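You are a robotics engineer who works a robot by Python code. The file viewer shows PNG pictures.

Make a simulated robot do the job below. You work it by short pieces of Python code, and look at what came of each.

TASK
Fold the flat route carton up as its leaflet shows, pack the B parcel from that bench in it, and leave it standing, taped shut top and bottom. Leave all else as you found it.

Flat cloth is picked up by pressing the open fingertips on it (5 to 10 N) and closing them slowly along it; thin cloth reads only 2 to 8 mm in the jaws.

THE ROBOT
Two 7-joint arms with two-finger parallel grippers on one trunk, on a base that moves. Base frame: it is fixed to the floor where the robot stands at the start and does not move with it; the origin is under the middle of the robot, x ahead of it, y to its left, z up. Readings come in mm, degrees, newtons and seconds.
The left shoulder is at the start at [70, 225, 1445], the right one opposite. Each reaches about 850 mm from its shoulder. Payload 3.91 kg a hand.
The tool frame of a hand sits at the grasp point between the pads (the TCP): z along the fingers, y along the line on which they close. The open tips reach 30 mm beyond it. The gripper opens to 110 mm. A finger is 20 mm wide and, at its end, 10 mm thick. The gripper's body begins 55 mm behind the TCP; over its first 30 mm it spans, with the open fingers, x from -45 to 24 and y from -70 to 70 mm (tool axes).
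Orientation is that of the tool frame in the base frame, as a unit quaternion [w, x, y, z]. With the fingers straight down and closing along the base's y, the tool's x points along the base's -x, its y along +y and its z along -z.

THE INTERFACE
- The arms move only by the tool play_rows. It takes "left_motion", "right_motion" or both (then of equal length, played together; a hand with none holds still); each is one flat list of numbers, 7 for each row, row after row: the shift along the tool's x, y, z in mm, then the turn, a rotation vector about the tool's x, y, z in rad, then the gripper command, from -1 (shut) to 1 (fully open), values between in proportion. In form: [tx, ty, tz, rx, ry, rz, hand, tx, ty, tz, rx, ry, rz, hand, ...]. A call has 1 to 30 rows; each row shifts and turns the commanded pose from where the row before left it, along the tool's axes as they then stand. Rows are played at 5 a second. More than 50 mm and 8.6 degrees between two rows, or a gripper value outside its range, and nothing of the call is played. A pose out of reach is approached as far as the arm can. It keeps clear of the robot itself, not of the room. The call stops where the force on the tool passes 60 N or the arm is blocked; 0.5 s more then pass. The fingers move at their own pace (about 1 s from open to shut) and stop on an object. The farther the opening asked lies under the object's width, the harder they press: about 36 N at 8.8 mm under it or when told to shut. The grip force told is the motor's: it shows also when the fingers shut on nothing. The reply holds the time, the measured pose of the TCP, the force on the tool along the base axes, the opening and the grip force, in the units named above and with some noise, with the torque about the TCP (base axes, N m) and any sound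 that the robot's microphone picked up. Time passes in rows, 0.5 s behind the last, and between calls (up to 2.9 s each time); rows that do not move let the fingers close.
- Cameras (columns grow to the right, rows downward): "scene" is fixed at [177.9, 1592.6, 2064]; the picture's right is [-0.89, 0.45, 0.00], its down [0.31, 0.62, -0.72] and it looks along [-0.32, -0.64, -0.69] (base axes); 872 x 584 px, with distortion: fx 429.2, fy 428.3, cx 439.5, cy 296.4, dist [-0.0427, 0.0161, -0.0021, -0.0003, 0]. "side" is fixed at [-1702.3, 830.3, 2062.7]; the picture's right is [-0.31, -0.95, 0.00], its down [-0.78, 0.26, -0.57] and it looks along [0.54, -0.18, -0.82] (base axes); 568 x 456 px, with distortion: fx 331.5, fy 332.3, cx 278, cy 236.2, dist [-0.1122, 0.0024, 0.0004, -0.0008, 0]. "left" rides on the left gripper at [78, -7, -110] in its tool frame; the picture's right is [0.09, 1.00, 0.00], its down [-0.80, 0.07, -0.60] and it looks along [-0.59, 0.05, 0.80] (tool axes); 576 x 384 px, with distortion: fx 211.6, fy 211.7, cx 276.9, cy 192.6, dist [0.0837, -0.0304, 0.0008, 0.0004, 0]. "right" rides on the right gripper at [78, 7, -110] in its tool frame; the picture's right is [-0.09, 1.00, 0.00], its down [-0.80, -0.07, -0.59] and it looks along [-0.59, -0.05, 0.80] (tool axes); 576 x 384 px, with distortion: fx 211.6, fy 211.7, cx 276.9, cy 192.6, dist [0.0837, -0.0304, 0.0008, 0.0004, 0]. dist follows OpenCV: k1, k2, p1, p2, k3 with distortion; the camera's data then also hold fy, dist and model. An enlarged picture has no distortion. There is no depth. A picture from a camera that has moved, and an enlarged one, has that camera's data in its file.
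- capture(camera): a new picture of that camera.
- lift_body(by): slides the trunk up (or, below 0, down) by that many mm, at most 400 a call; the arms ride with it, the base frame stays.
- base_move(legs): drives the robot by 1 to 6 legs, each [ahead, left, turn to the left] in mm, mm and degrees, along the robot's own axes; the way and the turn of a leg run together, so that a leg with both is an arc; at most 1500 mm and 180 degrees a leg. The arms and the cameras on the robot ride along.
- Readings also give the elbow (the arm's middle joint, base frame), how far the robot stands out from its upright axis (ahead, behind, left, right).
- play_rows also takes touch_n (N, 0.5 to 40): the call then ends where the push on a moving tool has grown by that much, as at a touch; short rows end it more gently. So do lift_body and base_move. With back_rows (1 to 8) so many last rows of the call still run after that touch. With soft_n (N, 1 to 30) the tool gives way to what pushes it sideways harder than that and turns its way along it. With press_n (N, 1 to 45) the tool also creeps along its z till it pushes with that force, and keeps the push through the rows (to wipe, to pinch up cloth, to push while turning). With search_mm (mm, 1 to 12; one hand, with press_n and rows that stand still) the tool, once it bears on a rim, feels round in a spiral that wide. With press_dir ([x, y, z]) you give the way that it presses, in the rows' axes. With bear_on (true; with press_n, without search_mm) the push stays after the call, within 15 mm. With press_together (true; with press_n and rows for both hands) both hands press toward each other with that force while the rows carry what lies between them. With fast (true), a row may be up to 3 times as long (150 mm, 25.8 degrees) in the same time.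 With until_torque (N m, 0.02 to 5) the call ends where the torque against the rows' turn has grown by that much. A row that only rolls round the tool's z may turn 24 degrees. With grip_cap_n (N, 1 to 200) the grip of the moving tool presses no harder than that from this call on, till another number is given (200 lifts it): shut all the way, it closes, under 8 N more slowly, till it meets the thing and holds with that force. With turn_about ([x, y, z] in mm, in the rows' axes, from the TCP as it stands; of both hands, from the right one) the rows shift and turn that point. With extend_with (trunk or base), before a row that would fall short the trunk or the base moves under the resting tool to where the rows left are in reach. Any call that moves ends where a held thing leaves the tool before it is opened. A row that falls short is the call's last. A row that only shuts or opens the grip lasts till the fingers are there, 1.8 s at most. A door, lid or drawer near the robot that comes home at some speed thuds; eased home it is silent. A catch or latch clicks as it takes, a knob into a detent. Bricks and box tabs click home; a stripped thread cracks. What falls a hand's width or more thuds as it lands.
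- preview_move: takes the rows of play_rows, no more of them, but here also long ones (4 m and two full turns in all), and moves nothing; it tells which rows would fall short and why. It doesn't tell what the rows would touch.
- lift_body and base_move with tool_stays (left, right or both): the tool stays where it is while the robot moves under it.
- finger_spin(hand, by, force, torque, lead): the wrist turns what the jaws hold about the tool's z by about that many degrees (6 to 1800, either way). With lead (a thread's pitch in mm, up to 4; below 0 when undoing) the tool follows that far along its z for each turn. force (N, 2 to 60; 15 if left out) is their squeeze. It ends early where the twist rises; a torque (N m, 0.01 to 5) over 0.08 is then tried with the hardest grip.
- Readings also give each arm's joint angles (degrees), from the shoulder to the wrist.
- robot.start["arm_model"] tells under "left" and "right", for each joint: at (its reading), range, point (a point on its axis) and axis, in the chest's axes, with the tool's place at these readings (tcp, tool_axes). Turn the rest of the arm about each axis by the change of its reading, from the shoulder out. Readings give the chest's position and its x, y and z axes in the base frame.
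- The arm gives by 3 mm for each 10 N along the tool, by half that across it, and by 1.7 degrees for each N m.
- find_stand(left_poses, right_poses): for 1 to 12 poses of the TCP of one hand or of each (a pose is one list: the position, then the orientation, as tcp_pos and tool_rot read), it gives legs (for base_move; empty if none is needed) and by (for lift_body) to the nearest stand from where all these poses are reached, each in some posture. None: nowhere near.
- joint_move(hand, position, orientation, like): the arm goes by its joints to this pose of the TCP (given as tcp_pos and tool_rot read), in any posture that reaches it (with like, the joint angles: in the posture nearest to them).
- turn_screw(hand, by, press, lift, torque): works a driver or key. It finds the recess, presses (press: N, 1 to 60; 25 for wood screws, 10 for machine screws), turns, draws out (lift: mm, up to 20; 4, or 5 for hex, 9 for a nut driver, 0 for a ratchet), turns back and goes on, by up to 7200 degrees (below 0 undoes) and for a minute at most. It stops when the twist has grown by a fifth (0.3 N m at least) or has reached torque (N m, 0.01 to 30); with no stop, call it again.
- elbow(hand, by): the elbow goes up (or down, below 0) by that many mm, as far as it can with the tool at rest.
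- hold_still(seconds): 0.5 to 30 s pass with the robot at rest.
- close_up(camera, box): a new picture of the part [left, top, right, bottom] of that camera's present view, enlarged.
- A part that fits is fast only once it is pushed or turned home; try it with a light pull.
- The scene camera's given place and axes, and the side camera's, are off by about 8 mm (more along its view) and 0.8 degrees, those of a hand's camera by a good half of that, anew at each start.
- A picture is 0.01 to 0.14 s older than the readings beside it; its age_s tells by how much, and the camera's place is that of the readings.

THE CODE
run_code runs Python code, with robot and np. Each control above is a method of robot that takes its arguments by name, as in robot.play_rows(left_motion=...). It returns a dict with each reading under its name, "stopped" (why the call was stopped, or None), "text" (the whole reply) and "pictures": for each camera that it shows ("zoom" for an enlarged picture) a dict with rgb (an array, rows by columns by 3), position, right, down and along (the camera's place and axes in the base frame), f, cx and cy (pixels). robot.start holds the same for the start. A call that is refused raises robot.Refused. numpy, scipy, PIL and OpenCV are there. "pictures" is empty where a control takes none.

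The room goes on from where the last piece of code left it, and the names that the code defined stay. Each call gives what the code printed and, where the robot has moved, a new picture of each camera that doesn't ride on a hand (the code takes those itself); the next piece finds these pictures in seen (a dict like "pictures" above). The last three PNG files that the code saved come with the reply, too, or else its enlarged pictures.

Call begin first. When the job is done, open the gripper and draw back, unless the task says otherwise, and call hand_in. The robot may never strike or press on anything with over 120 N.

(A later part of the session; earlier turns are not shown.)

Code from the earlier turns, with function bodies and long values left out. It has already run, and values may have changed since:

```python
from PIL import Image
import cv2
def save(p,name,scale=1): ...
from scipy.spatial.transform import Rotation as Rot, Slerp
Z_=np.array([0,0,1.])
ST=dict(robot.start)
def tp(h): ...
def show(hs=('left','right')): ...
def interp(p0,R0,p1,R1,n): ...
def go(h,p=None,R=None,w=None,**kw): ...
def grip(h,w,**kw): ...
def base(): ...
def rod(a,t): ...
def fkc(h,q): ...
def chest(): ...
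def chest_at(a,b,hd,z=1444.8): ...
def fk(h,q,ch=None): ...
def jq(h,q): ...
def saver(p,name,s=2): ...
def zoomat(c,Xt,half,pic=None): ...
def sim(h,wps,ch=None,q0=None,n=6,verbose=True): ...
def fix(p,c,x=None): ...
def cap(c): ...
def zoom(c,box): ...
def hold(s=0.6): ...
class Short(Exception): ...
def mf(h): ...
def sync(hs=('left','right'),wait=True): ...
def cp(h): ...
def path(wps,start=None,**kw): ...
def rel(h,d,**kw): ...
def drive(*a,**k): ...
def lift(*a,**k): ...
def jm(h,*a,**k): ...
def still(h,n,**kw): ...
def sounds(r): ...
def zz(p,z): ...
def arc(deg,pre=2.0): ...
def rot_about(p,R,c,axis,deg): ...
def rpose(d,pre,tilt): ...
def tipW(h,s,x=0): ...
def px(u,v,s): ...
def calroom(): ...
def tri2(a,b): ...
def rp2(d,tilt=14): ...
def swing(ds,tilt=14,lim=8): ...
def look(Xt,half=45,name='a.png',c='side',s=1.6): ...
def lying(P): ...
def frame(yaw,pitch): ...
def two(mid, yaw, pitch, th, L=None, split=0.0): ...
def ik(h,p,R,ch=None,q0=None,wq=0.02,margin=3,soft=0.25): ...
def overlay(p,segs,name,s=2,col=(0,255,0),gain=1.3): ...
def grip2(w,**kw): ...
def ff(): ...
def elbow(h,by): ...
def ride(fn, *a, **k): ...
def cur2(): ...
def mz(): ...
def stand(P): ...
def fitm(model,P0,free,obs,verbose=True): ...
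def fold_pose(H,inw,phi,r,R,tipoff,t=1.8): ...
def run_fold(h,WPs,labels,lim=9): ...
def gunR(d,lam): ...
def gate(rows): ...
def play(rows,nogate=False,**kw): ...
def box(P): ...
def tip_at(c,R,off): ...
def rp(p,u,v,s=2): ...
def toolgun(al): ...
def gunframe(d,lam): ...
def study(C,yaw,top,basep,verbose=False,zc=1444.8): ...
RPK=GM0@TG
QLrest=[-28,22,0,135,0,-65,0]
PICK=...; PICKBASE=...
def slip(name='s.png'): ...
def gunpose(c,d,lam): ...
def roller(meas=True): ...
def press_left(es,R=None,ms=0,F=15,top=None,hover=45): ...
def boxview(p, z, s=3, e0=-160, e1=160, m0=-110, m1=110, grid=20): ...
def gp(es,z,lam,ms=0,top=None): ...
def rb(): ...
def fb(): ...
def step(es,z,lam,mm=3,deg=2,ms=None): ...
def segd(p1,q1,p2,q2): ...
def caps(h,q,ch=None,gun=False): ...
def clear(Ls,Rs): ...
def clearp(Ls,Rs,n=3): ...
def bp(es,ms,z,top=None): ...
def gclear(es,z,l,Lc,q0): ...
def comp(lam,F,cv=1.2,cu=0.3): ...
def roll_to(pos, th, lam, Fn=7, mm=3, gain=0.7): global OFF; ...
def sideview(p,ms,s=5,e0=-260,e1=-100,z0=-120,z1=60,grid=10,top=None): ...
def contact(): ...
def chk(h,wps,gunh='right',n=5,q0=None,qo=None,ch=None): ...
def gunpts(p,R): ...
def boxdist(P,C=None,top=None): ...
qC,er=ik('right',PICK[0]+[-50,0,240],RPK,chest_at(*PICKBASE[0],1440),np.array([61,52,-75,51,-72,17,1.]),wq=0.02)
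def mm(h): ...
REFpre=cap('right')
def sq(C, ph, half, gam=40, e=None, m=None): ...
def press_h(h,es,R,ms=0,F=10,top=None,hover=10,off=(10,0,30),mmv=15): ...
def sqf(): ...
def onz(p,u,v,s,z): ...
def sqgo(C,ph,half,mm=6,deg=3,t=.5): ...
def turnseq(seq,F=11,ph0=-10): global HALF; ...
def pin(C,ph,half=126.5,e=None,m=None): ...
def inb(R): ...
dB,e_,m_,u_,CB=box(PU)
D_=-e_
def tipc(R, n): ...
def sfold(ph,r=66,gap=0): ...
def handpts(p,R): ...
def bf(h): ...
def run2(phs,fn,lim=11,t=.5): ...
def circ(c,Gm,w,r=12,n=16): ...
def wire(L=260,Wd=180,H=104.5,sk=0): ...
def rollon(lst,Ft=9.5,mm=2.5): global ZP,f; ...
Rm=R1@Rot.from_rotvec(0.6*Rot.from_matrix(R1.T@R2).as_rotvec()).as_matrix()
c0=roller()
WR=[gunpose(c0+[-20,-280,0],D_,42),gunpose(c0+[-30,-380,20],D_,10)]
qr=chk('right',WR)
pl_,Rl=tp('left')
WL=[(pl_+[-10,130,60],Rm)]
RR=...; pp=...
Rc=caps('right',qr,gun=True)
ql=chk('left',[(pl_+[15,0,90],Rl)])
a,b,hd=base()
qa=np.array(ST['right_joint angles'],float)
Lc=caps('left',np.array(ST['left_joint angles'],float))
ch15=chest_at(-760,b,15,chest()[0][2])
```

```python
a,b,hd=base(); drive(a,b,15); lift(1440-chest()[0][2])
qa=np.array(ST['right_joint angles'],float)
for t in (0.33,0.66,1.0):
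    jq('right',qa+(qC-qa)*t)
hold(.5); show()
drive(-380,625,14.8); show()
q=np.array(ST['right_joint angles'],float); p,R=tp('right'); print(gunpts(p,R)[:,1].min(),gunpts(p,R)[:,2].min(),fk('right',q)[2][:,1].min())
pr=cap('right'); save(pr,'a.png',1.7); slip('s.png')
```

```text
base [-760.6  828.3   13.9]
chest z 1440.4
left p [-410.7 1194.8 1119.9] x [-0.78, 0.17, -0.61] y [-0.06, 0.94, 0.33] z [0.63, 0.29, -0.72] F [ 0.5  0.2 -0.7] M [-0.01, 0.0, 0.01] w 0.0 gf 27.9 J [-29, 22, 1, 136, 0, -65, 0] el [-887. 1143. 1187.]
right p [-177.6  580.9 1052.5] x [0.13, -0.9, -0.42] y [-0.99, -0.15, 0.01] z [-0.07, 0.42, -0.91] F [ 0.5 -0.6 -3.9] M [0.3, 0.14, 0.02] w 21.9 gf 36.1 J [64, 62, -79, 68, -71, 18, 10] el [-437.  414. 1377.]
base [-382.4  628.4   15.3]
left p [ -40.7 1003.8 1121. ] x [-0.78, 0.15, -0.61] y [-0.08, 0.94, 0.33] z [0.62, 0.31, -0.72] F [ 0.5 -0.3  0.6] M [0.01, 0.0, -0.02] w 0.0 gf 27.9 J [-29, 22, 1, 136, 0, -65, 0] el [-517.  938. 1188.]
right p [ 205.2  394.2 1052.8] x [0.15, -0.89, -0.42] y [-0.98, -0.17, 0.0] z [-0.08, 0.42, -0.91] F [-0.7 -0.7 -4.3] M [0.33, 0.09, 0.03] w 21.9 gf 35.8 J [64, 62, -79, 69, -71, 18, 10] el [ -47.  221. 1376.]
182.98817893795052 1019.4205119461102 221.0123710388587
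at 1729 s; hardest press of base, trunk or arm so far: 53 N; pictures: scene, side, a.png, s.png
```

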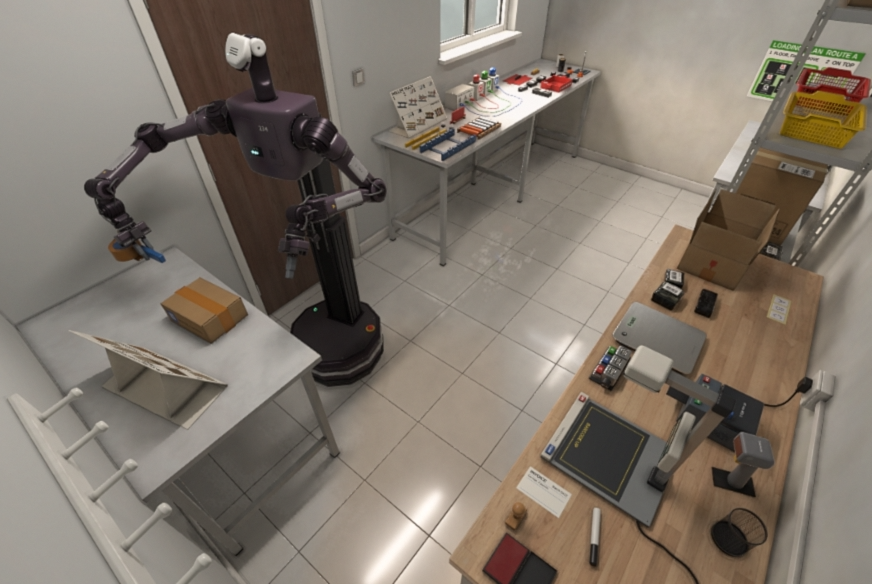

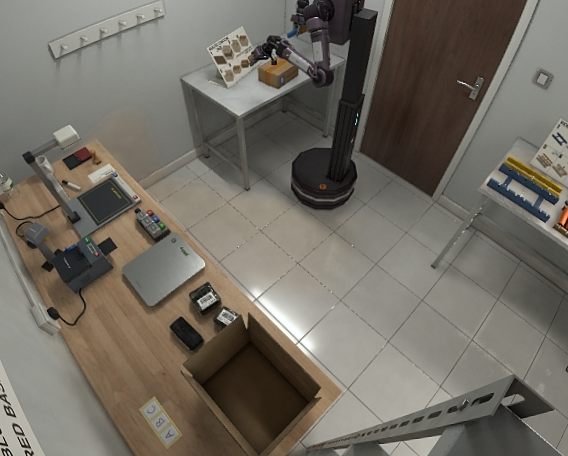

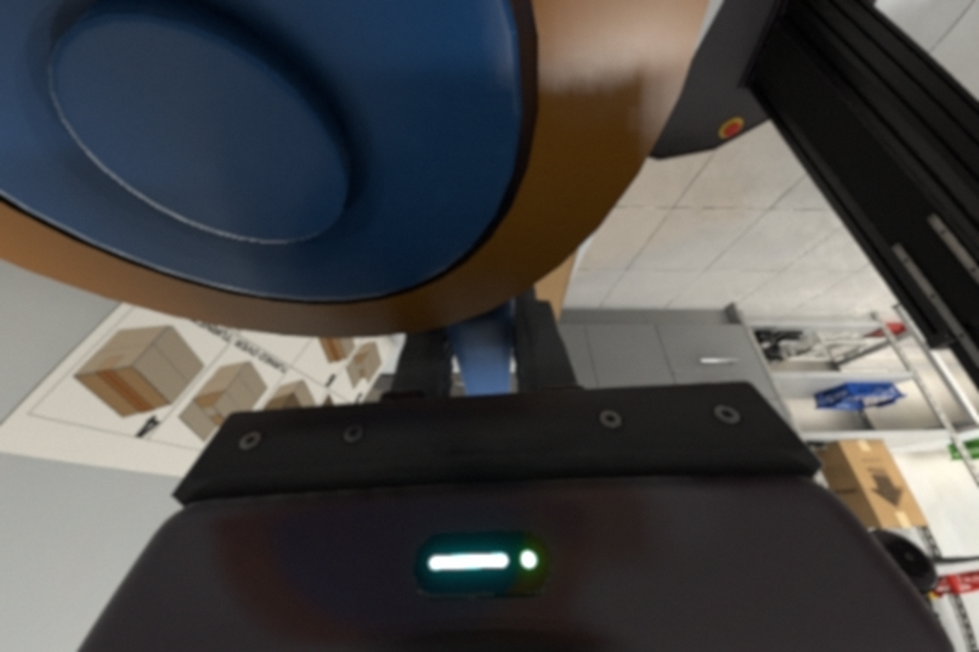

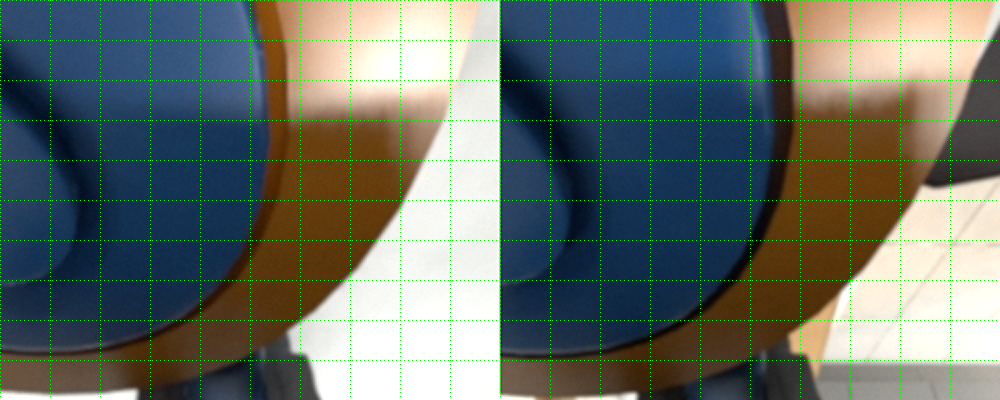

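```python
drive(*PICKBASE[0]); lift(1303-chest()[0][2]); show()
RPK2=RPK@Rot.from_rotvec([0,-0.012,0]).as_matrix()
chk('right',[(PICK[0]+[0,0,50],RPK2),(PICK[0]+[0,0,10],RPK2),(PICK[0],RPK2)])
go('right',PICK[0]+[-8,0,45],RPK2,mm=15,deg=3); go('right',PICK[0]+[0,0,11],RPK2,mm=8,deg=3); hold(.5); show()
look([500,300,820],45,'a.png','scene',1.2)
```

```text
base [-132.5  606.    14.6]
chest z 1303.6
left p [212.2 972.5 982.5] x [-0.78, 0.16, -0.61] y [-0.07, 0.94, 0.33] z [0.62, 0.3, -0.72] F [-0.1  0.4  0. ] M [0.0, -0.01, -0.01] w 0.0 gf 28.2 J [-29, 22, 1, 135, 0, -65, 0] el [-261.  916. 1050.]
right p [449.1 359.8 915. ] x [0.14, -0.89, -0.42] y [-0.99, -0.16, 0.0] z [-0.07, 0.42, -0.91] F [-0.2  1.1 -3.2] M [0.32, 0.14, 0.01] w 21.9 gf 36.0 J [64, 62, -78, 69, -71, 18, 10] el [ 195.  194. 1236.]
right [507. 368. 863.] q [69, 38, -94, 29, -69, 32, -3] err 0.1 el [ 256.  295. 1215.] clear (334, 'upper', 'upper')
right [507. 368. 823.] q [67, 30, -108, 18, -59, 46, 2] err 0.0 el [ 260.  333. 1191.] clear (334, 'upper', 'upper')
right [507. 368. 813.] q [66, 29, -112, 16, -55, 50, 5] err 0.0 el [ 258.  340. 1184.] clear (334, 'upper', 'upper')
left p [212.8 974.2 982.6] x [-0.78, 0.16, -0.61] y [-0.07, 0.94, 0.33] z [0.62, 0.3, -0.72] F [-0.1  0.8 -0.4] M [-0.01, -0.02, -0.02] w 0.0 gf 28.0 J [-29, 22, 0, 136, 0, -65, 0] el [-267.  917. 1048.]
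right p [508.7 370.  822.5] x [0.15, -0.89, -0.43] y [-0.99, -0.17, 0.0] z [-0.08, 0.43, -0.9] F [ 0.8  1.3 -3.4] M [0.29, 0.12, -0.03] w 21.9 gf 35.8 J [66, 30, -103, 17, -63, 43, -2] el [ 263.  337. 1191.]
at 1739 s; hardest press of base, trunk or arm so far: 53 N; pictures: scene, side, a.png
```

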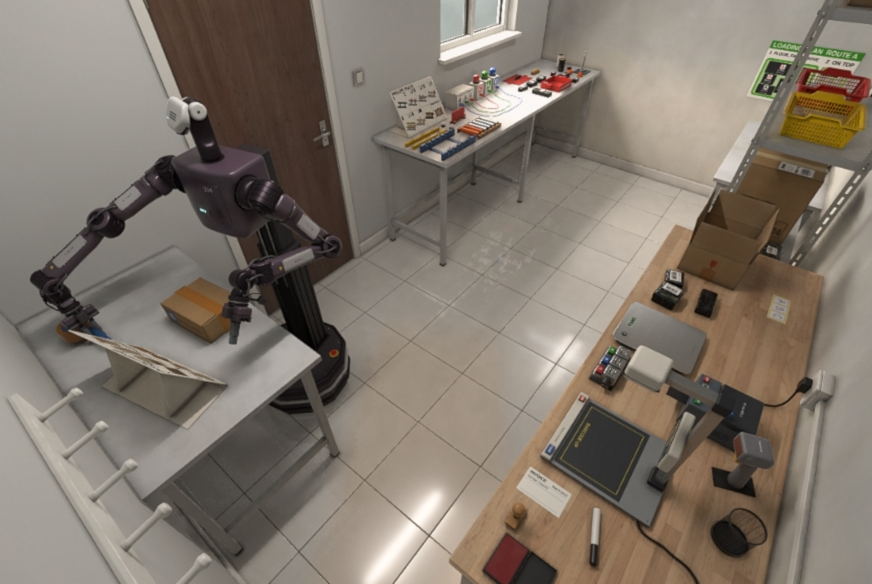

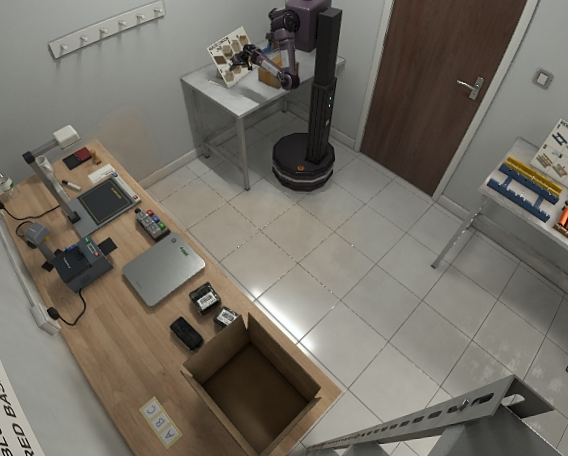

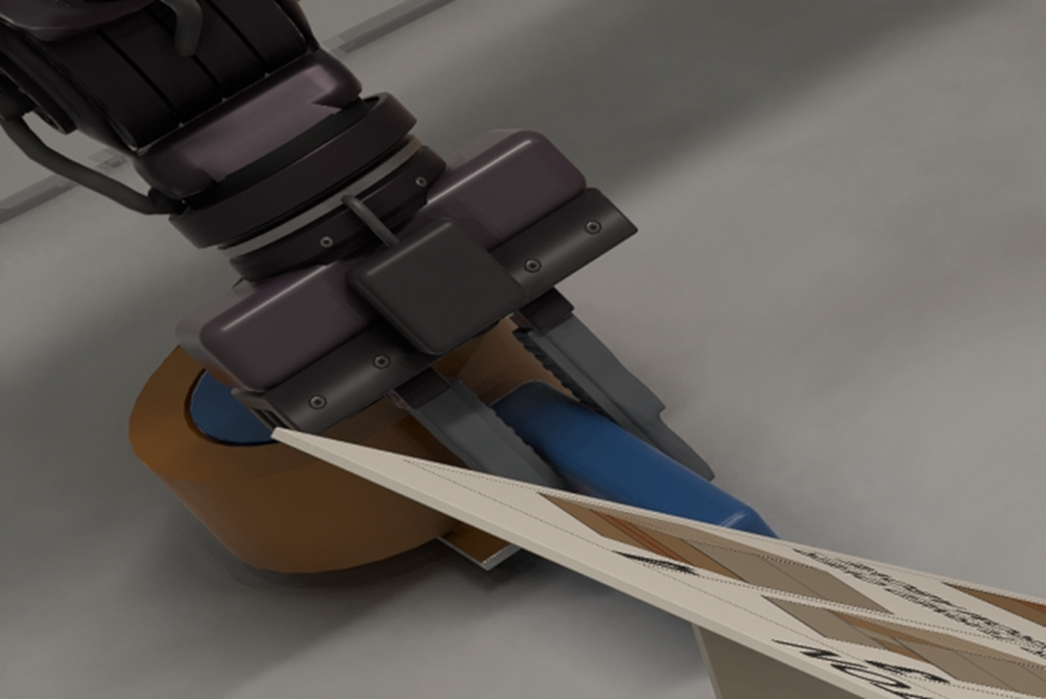

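```python
for dz in (8,6,4,2.5,1,0,-1,-2):
    go('right',PICK[0]+[0,0,dz],RPK2,mm=2,deg=2); hold(.7); f=mf('right'); print(dz,tp('right')[0],f,np.round(mm('right'),2).tolist())
    if f[2]>-0.5: break
```

```text
8 [507.1 370.3 820.7] [-0.   0.1 -3.9] [0.3, 0.14, 0.02]
6 [507.3 368.9 818.9] [ 0.  -0.1 -4.1] [0.28, 0.09, -0.01]
4 [506.9 369.5 817.3] [-0.  -0.  -4.2] [0.34, 0.13, -0.03]
2.5 [507.9 369.6 815.7] [-0.1 -0.1 -4.2] [0.33, 0.14, 0.01]
1 [507.8 368.5 814.9] [ 0.2 -0.1 -4.1] [0.33, 0.16, 0.01]
0 [507.4 368.8 812.8] [ 0.1 -0.4 -3.5] [0.19, 0.13, 0.03]
-1 [507.8 368.7 812.3] [-0.   0.  -2.2] [-0.19, 0.11, 0.0]
-2 [509.4 367.6 811.3] [-0.3  0.1  0.5] [-0.27, -0.16, 0.07]
at 1749 s; hardest press of base, trunk or arm so far: 53 N; pictures: scene, side
```

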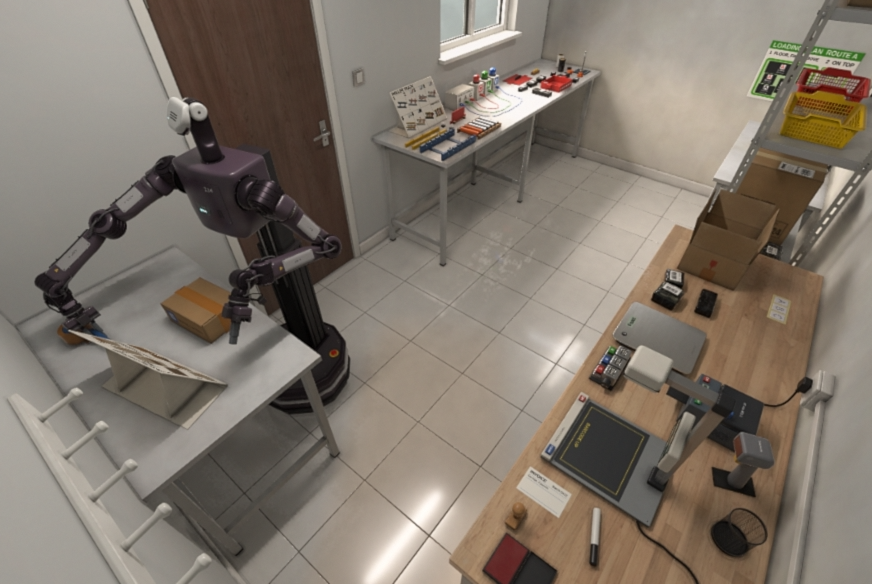

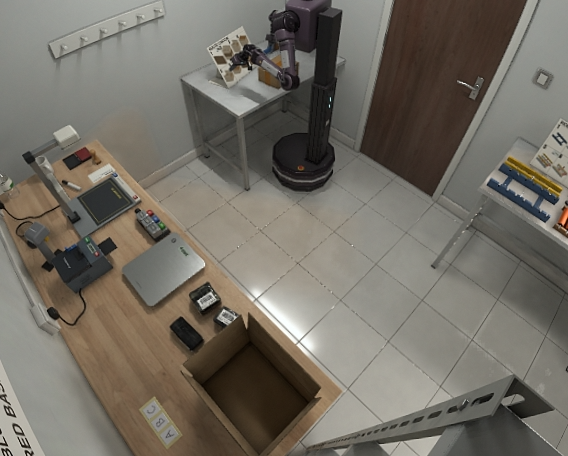

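```python
go('right',PICK[0]+[0,0,-1.2],RPK2,mm=2,deg=2); hold(.4)
grip('right',46); hold(.6); show('right')
go('right',PICK[0]-RPK[:,2]*70,RPK,mm=10,deg=3); hold(.5); show('right')
pr=cap('right'); Image.fromarray(np.hstack([np.asarray(REFpre['rgb']),np.asarray(pr['rgb'])]).astype(np.uint8)).save('c.png')
lift(1440-chest()[0][2]); show()
look([500,300,820],45,'a.png','scene',1.2)
```

```text
Traceback (most recent call last):
  File "code216", line 1, in <module>
    go('right',PICK[0]+[0,0,-1.2],RPK2,mm=2,deg=2); hold(.4)
                                                    ~~~~^^^^
  File "code20", line 3, in hold
    r=upd(robot.hold_still(seconds=s)); sounds(r); return r
          ~~~~~~~~~~~~~~~~^^^^^^^^^^^
Refused: 0.4 is not a number from 0.5 to 30
at 1749 s; hardest press of base, trunk or arm so far: 53 N; pictures: scene, side
```

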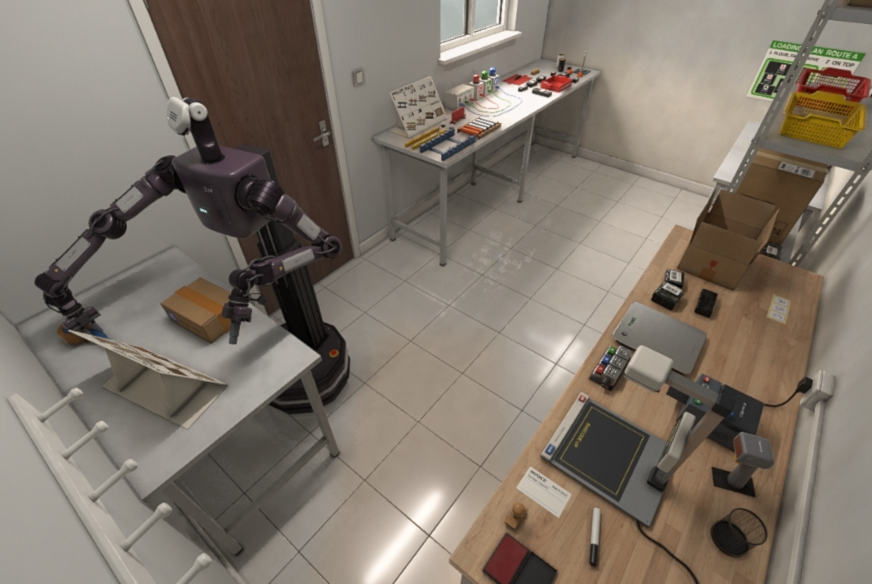

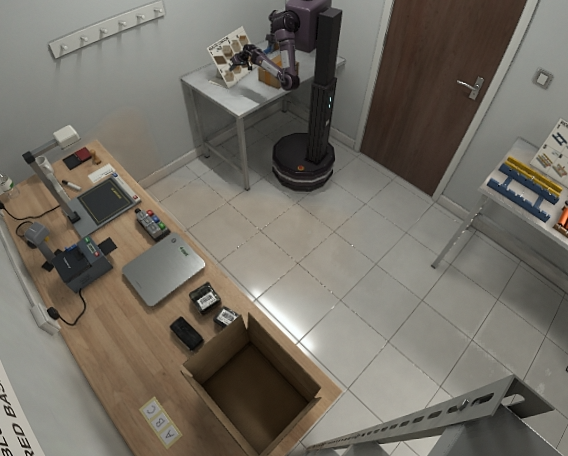

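```python
hold(.5); print(mf('right'))
grip('right',46); hold(.6); show('right')
go('right',PICK[0]-RPK[:,2]*70,RPK,mm=10,deg=3); hold(.5); show('right')
pr=cap('right'); Image.fromarray(np.hstack([np.asarray(REFpre['rgb']),np.asarray(pr['rgb'])]).astype(np.uint8)).save('c.png')
lift(1440-chest()[0][2]); show()
look([500,300,820],45,'a.png','scene',1.2)
```

```text
[-0.1 -0.2  0.7]
right p [509.1 369.4 811.4] x [0.15, -0.89, -0.43] y [-0.99, -0.17, 0.0] z [-0.08, 0.43, -0.9] F [ 0.3  0.1 -0.5] M [0.01, -0.0, 0.03] w 45.9 gf 0.1 J [66, 29, -112, 16, -56, 49, 4] el [ 257.  337. 1184.]
right p [513.2 339.  875.6] x [0.16, -0.89, -0.43] y [-0.99, -0.17, -0.0] z [-0.07, 0.42, -0.9] F [-0.1 -0.6  0. ] M [0.04, -0.03, -0.03] w 45.9 gf 0.1 J [72, 39, -100, 26, -70, 38, -6] el [ 259.  293. 1225.]
chest z 1436.8
left p [ 212.7  974.5 1116.5] x [-0.78, 0.16, -0.61] y [-0.06, 0.94, 0.33] z [0.62, 0.3, -0.72] F [-0.4  0.1  0.1] M [0.04, 0.01, -0.01] w 0.0 gf 28.4 J [-29, 21, 1, 136, -1, -65, 0] el [-262.  916. 1187.]
right p [ 512.2  338.9 1012.2] x [0.16, -0.89, -0.43] y [-0.99, -0.17, -0.0] z [-0.07, 0.42, -0.9] F [0.3 0.5 0. ] M [0.0, 0.0, 0.02] w 45.9 gf 0.1 J [73, 40, -101, 29, -69, 38, -4] el [ 257.  287. 1362.]
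at 1758 s; hardest press of base, trunk or arm so far: 53 N; pictures: scene, side, c.png, a.png
```

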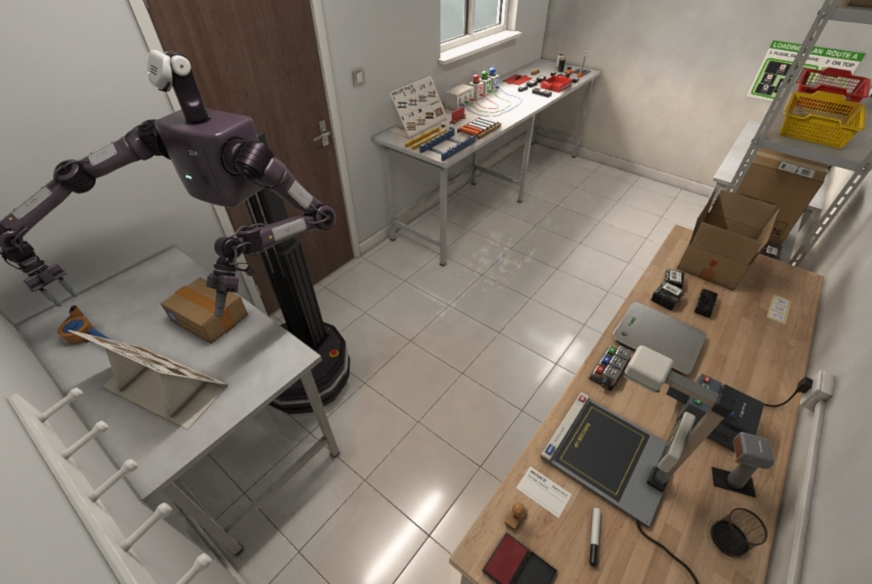

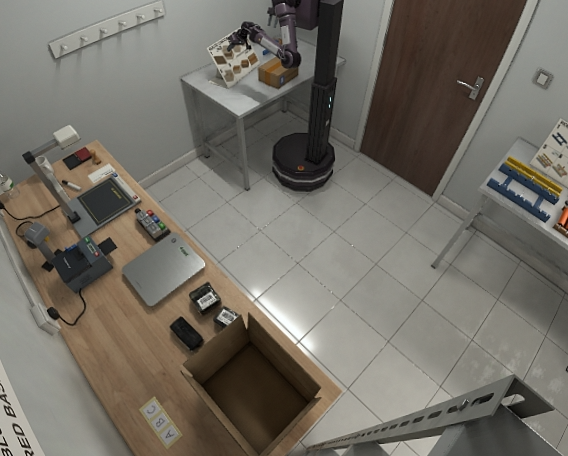

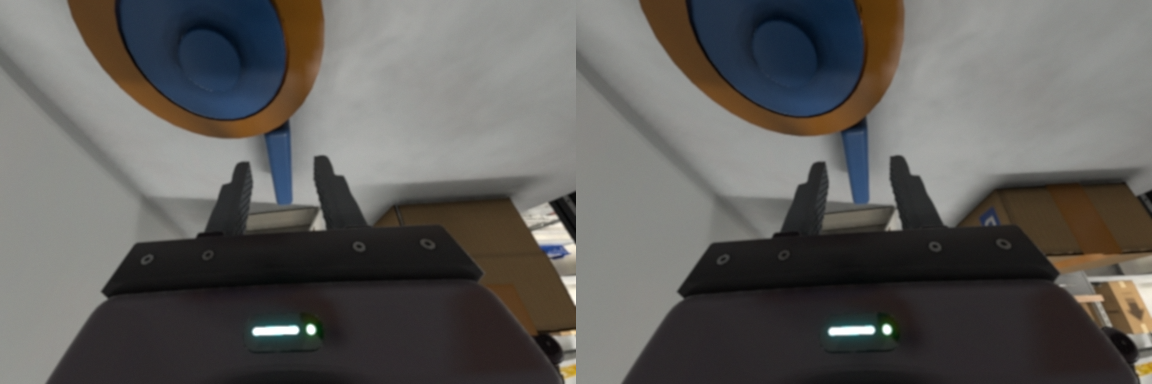

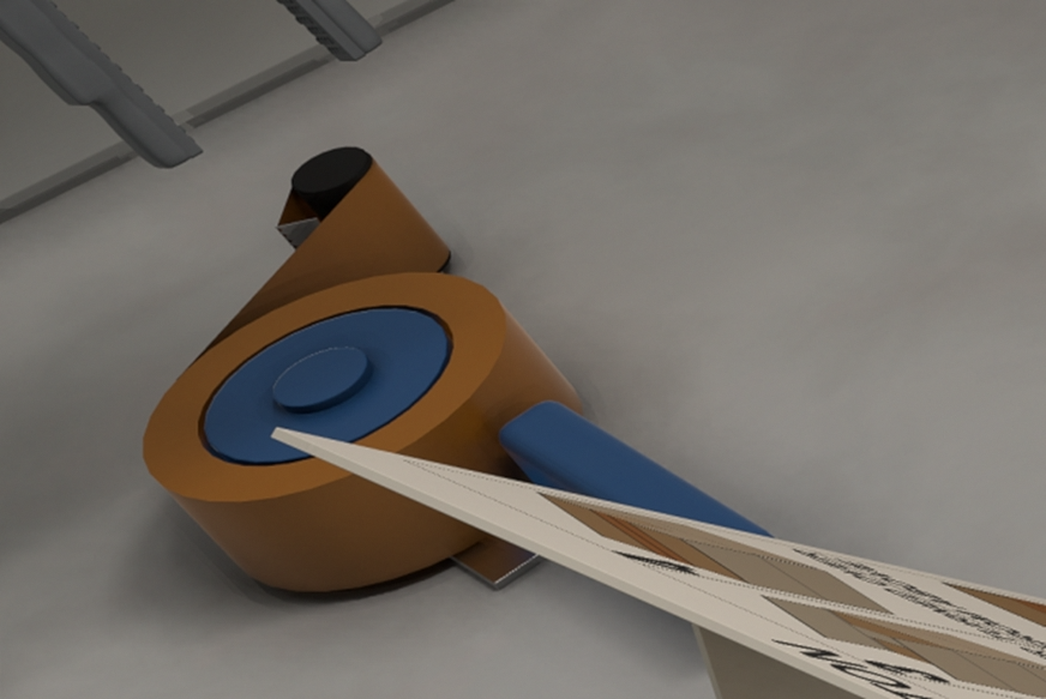

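```python
drive(-400,625,14.8); show()
p,R=tp('right')
go('right',p+[-30,-10,-40],R,w=100,mm=15); hold(.5)
pr=cap('right'); saver(pr,'a.png',1.5)
z=zoomat('right',bp(128,0,-45),75,pr); saver(z,'b.png',1.8)
```

```text
base [-390.1  623.    14.6]
left p [ -47.7  996.  1118.6] x [-0.78, 0.16, -0.61] y [-0.07, 0.94, 0.33] z [0.62, 0.3, -0.72] F [ 0.  -0.2  0.6] M [-0.01, 0.0, -0.01] w 0.0 gf 28.4 J [-29, 21, 1, 136, 0, -65, 0] el [-521.  939. 1185.]
right p [ 252.9  361.4 1013.5] x [0.16, -0.89, -0.43] y [-0.99, -0.17, -0.0] z [-0.07, 0.42, -0.9] F [-0.6  0.7 -0.6] M [0.02, -0.03, 0.01] w 45.9 gf 0.0 J [73, 40, -101, 29, -69, 37, -4] el [  -2.  308. 1362.]
at 1763 s; hardest press of base, trunk or arm so far: 53 N; pictures: scene, side, a.png, b.png
```

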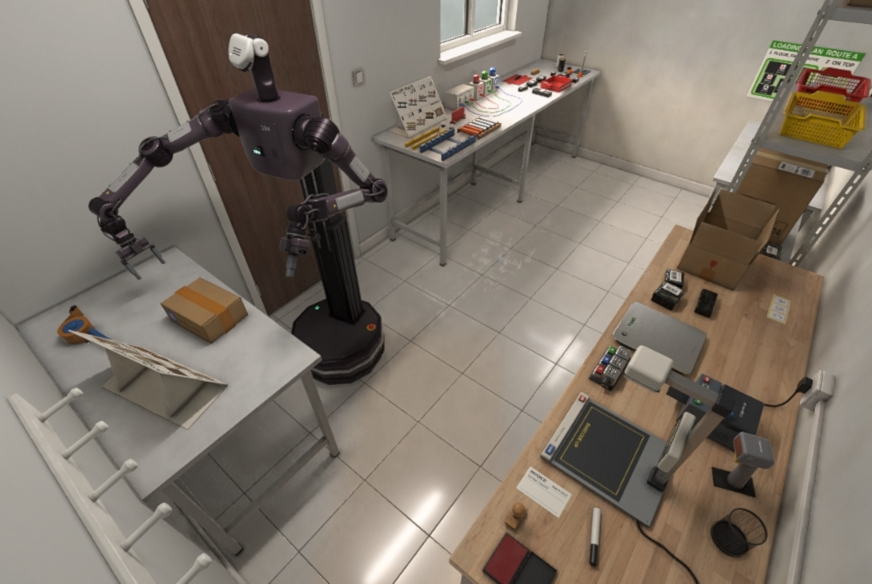

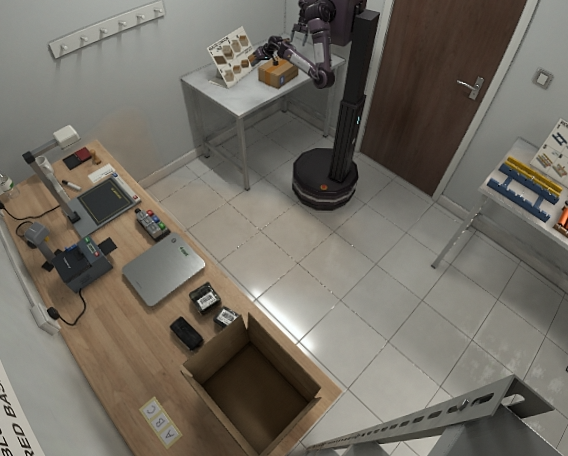

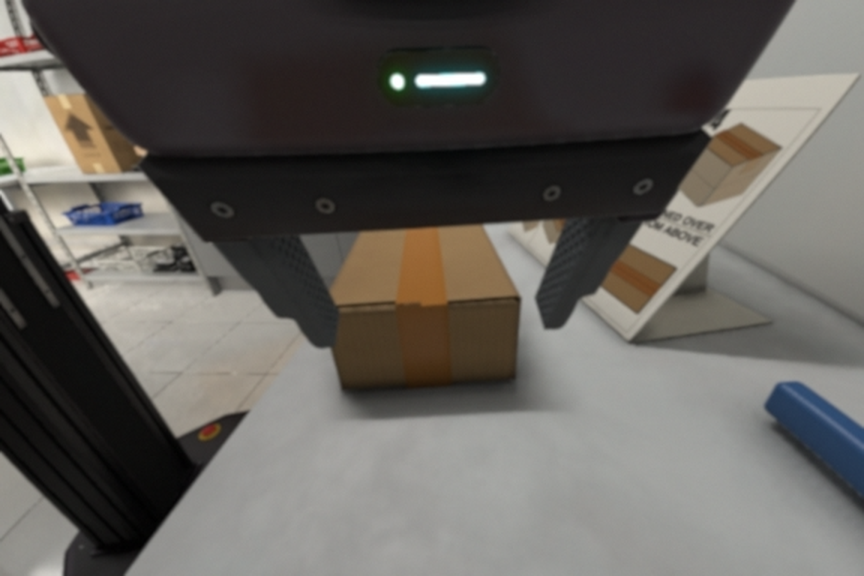

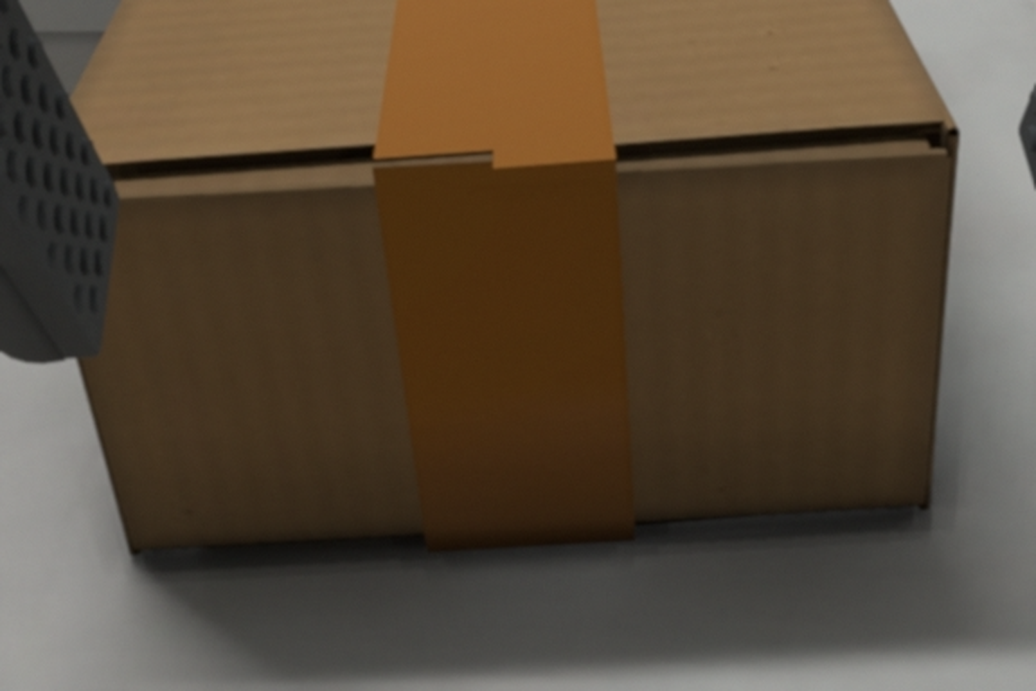

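```python
grip('left',100)
p,R=tp('right'); go('right',p+[-40,20,70],R,mm=20)
drive(-720,760,14.8); hold(3); show()
a=np.asarray(robot.start['pictures']['scene']['rgb']).astype(np.uint8); b=np.asarray(cap('scene')['rgb']).astype(np.uint8)
crop=lambda x: cv2.resize(x[230:520,0:340],None,fx=1.9,fy=1.9,interpolation=cv2.INTER_CUBIC)
Image.fromarray(np.hstack([crop(a),crop(b)])).save('a.png')
d=np.abs(cv2.GaussianBlur(a,(5,5),0).astype(int)-cv2.GaussianBlur(b,(5,5),0).astype(int)).max(2)
Image.fromarray(np.clip(d*4,0,255).astype(np.uint8)).save('b.png')
look(bp(0,0,-30),32,'c.png','side',1.6)
```

```text
base [-723.5  758.4   14.6]
left p [-378.5 1132.5 1116.8] x [-0.78, 0.16, -0.61] y [-0.06, 0.94, 0.33] z [0.62, 0.29, -0.72] F [-0.2 -0.2  0.5] M [0.01, -0.03, 0.01] w 100.2 gf 0.1 J [-29, 20, 2, 136, -2, -65, 0] el [-852. 1065. 1179.]
right p [-144.6  506.6 1040. ] x [0.15, -0.89, -0.43] y [-0.98, -0.17, 0.01] z [-0.08, 0.42, -0.9] F [ 0.4 -0.1  0.2] M [0.03, -0.0, 0.0] w 100.2 gf 0.1 J [66, 63, -84, 68, -68, 21, 9] el [-397.  347. 1377.]
at 1773 s; hardest press of base, trunk or arm so far: 53 N; pictures: scene, side, a.png, b.png, c.png
```

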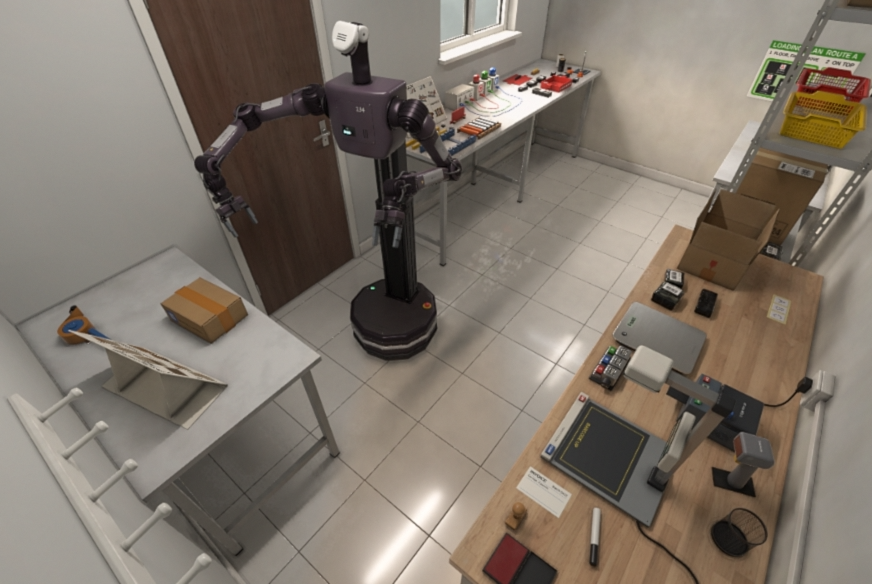

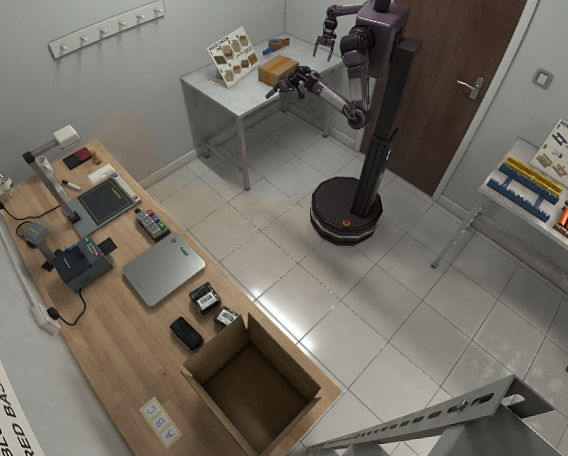

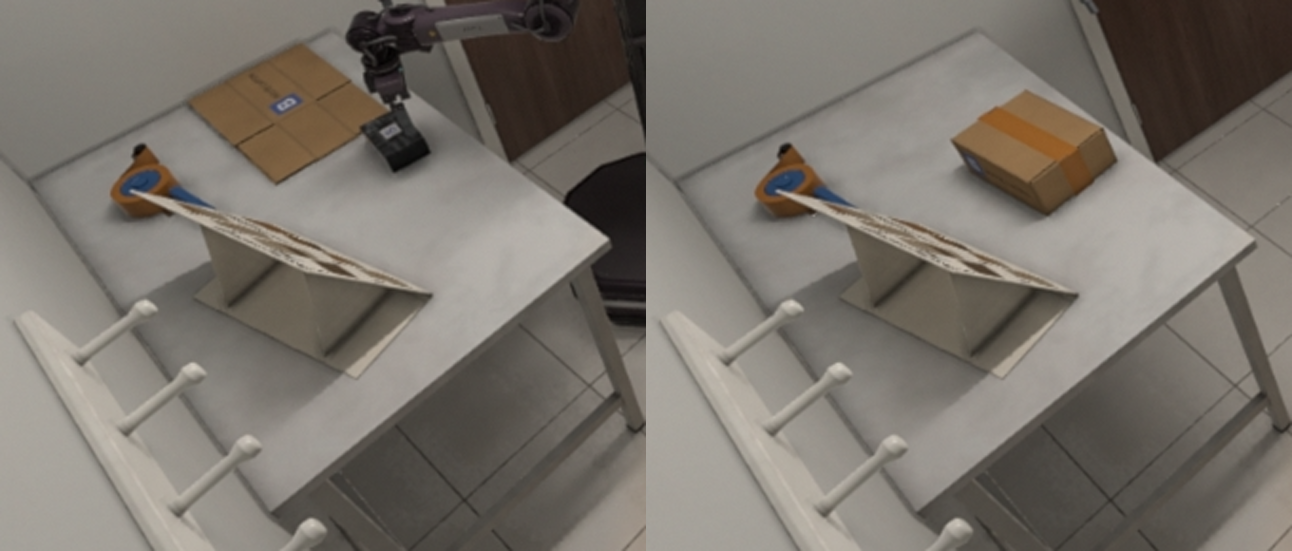

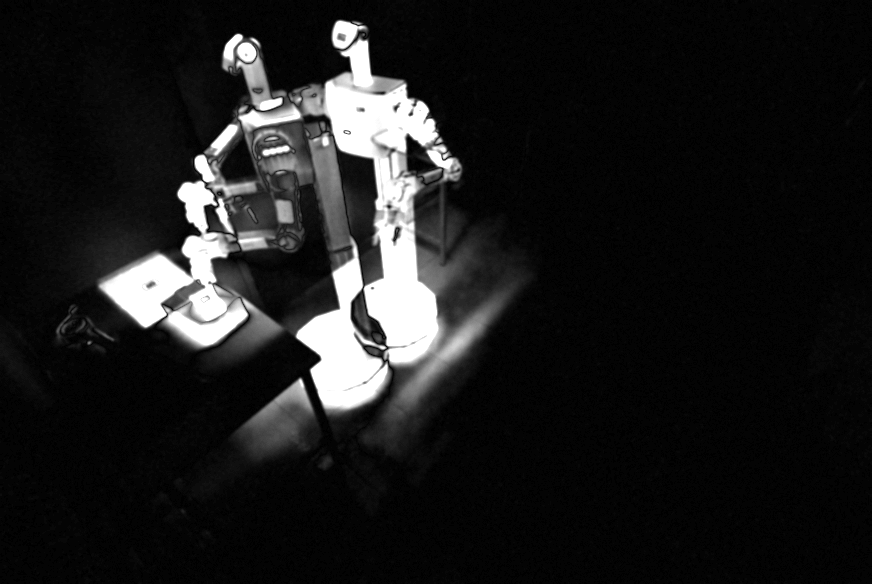

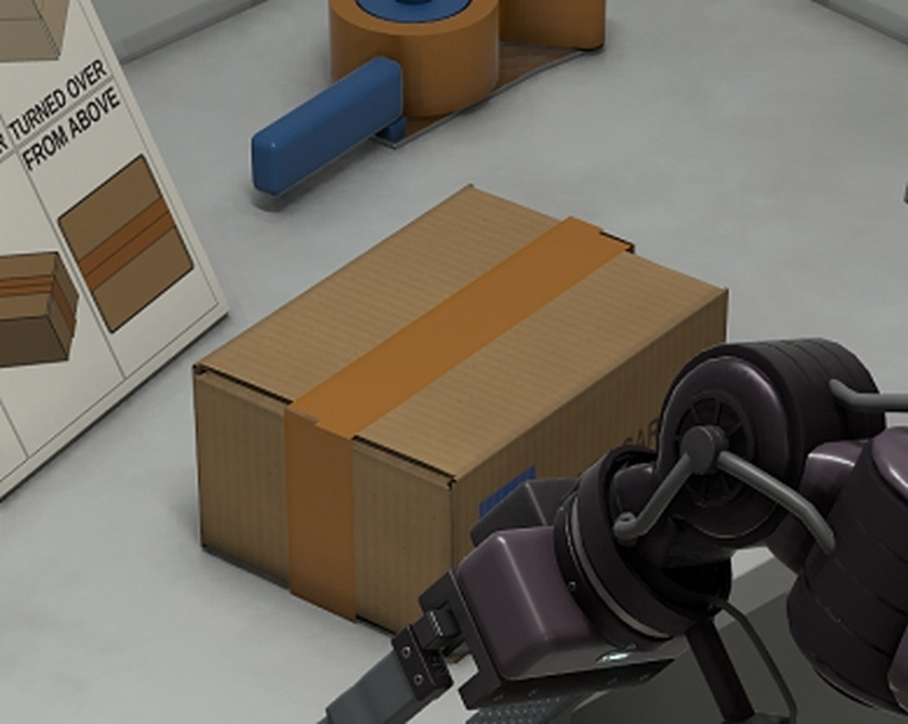

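Request:
hand_in()

```text
Handed in.
```

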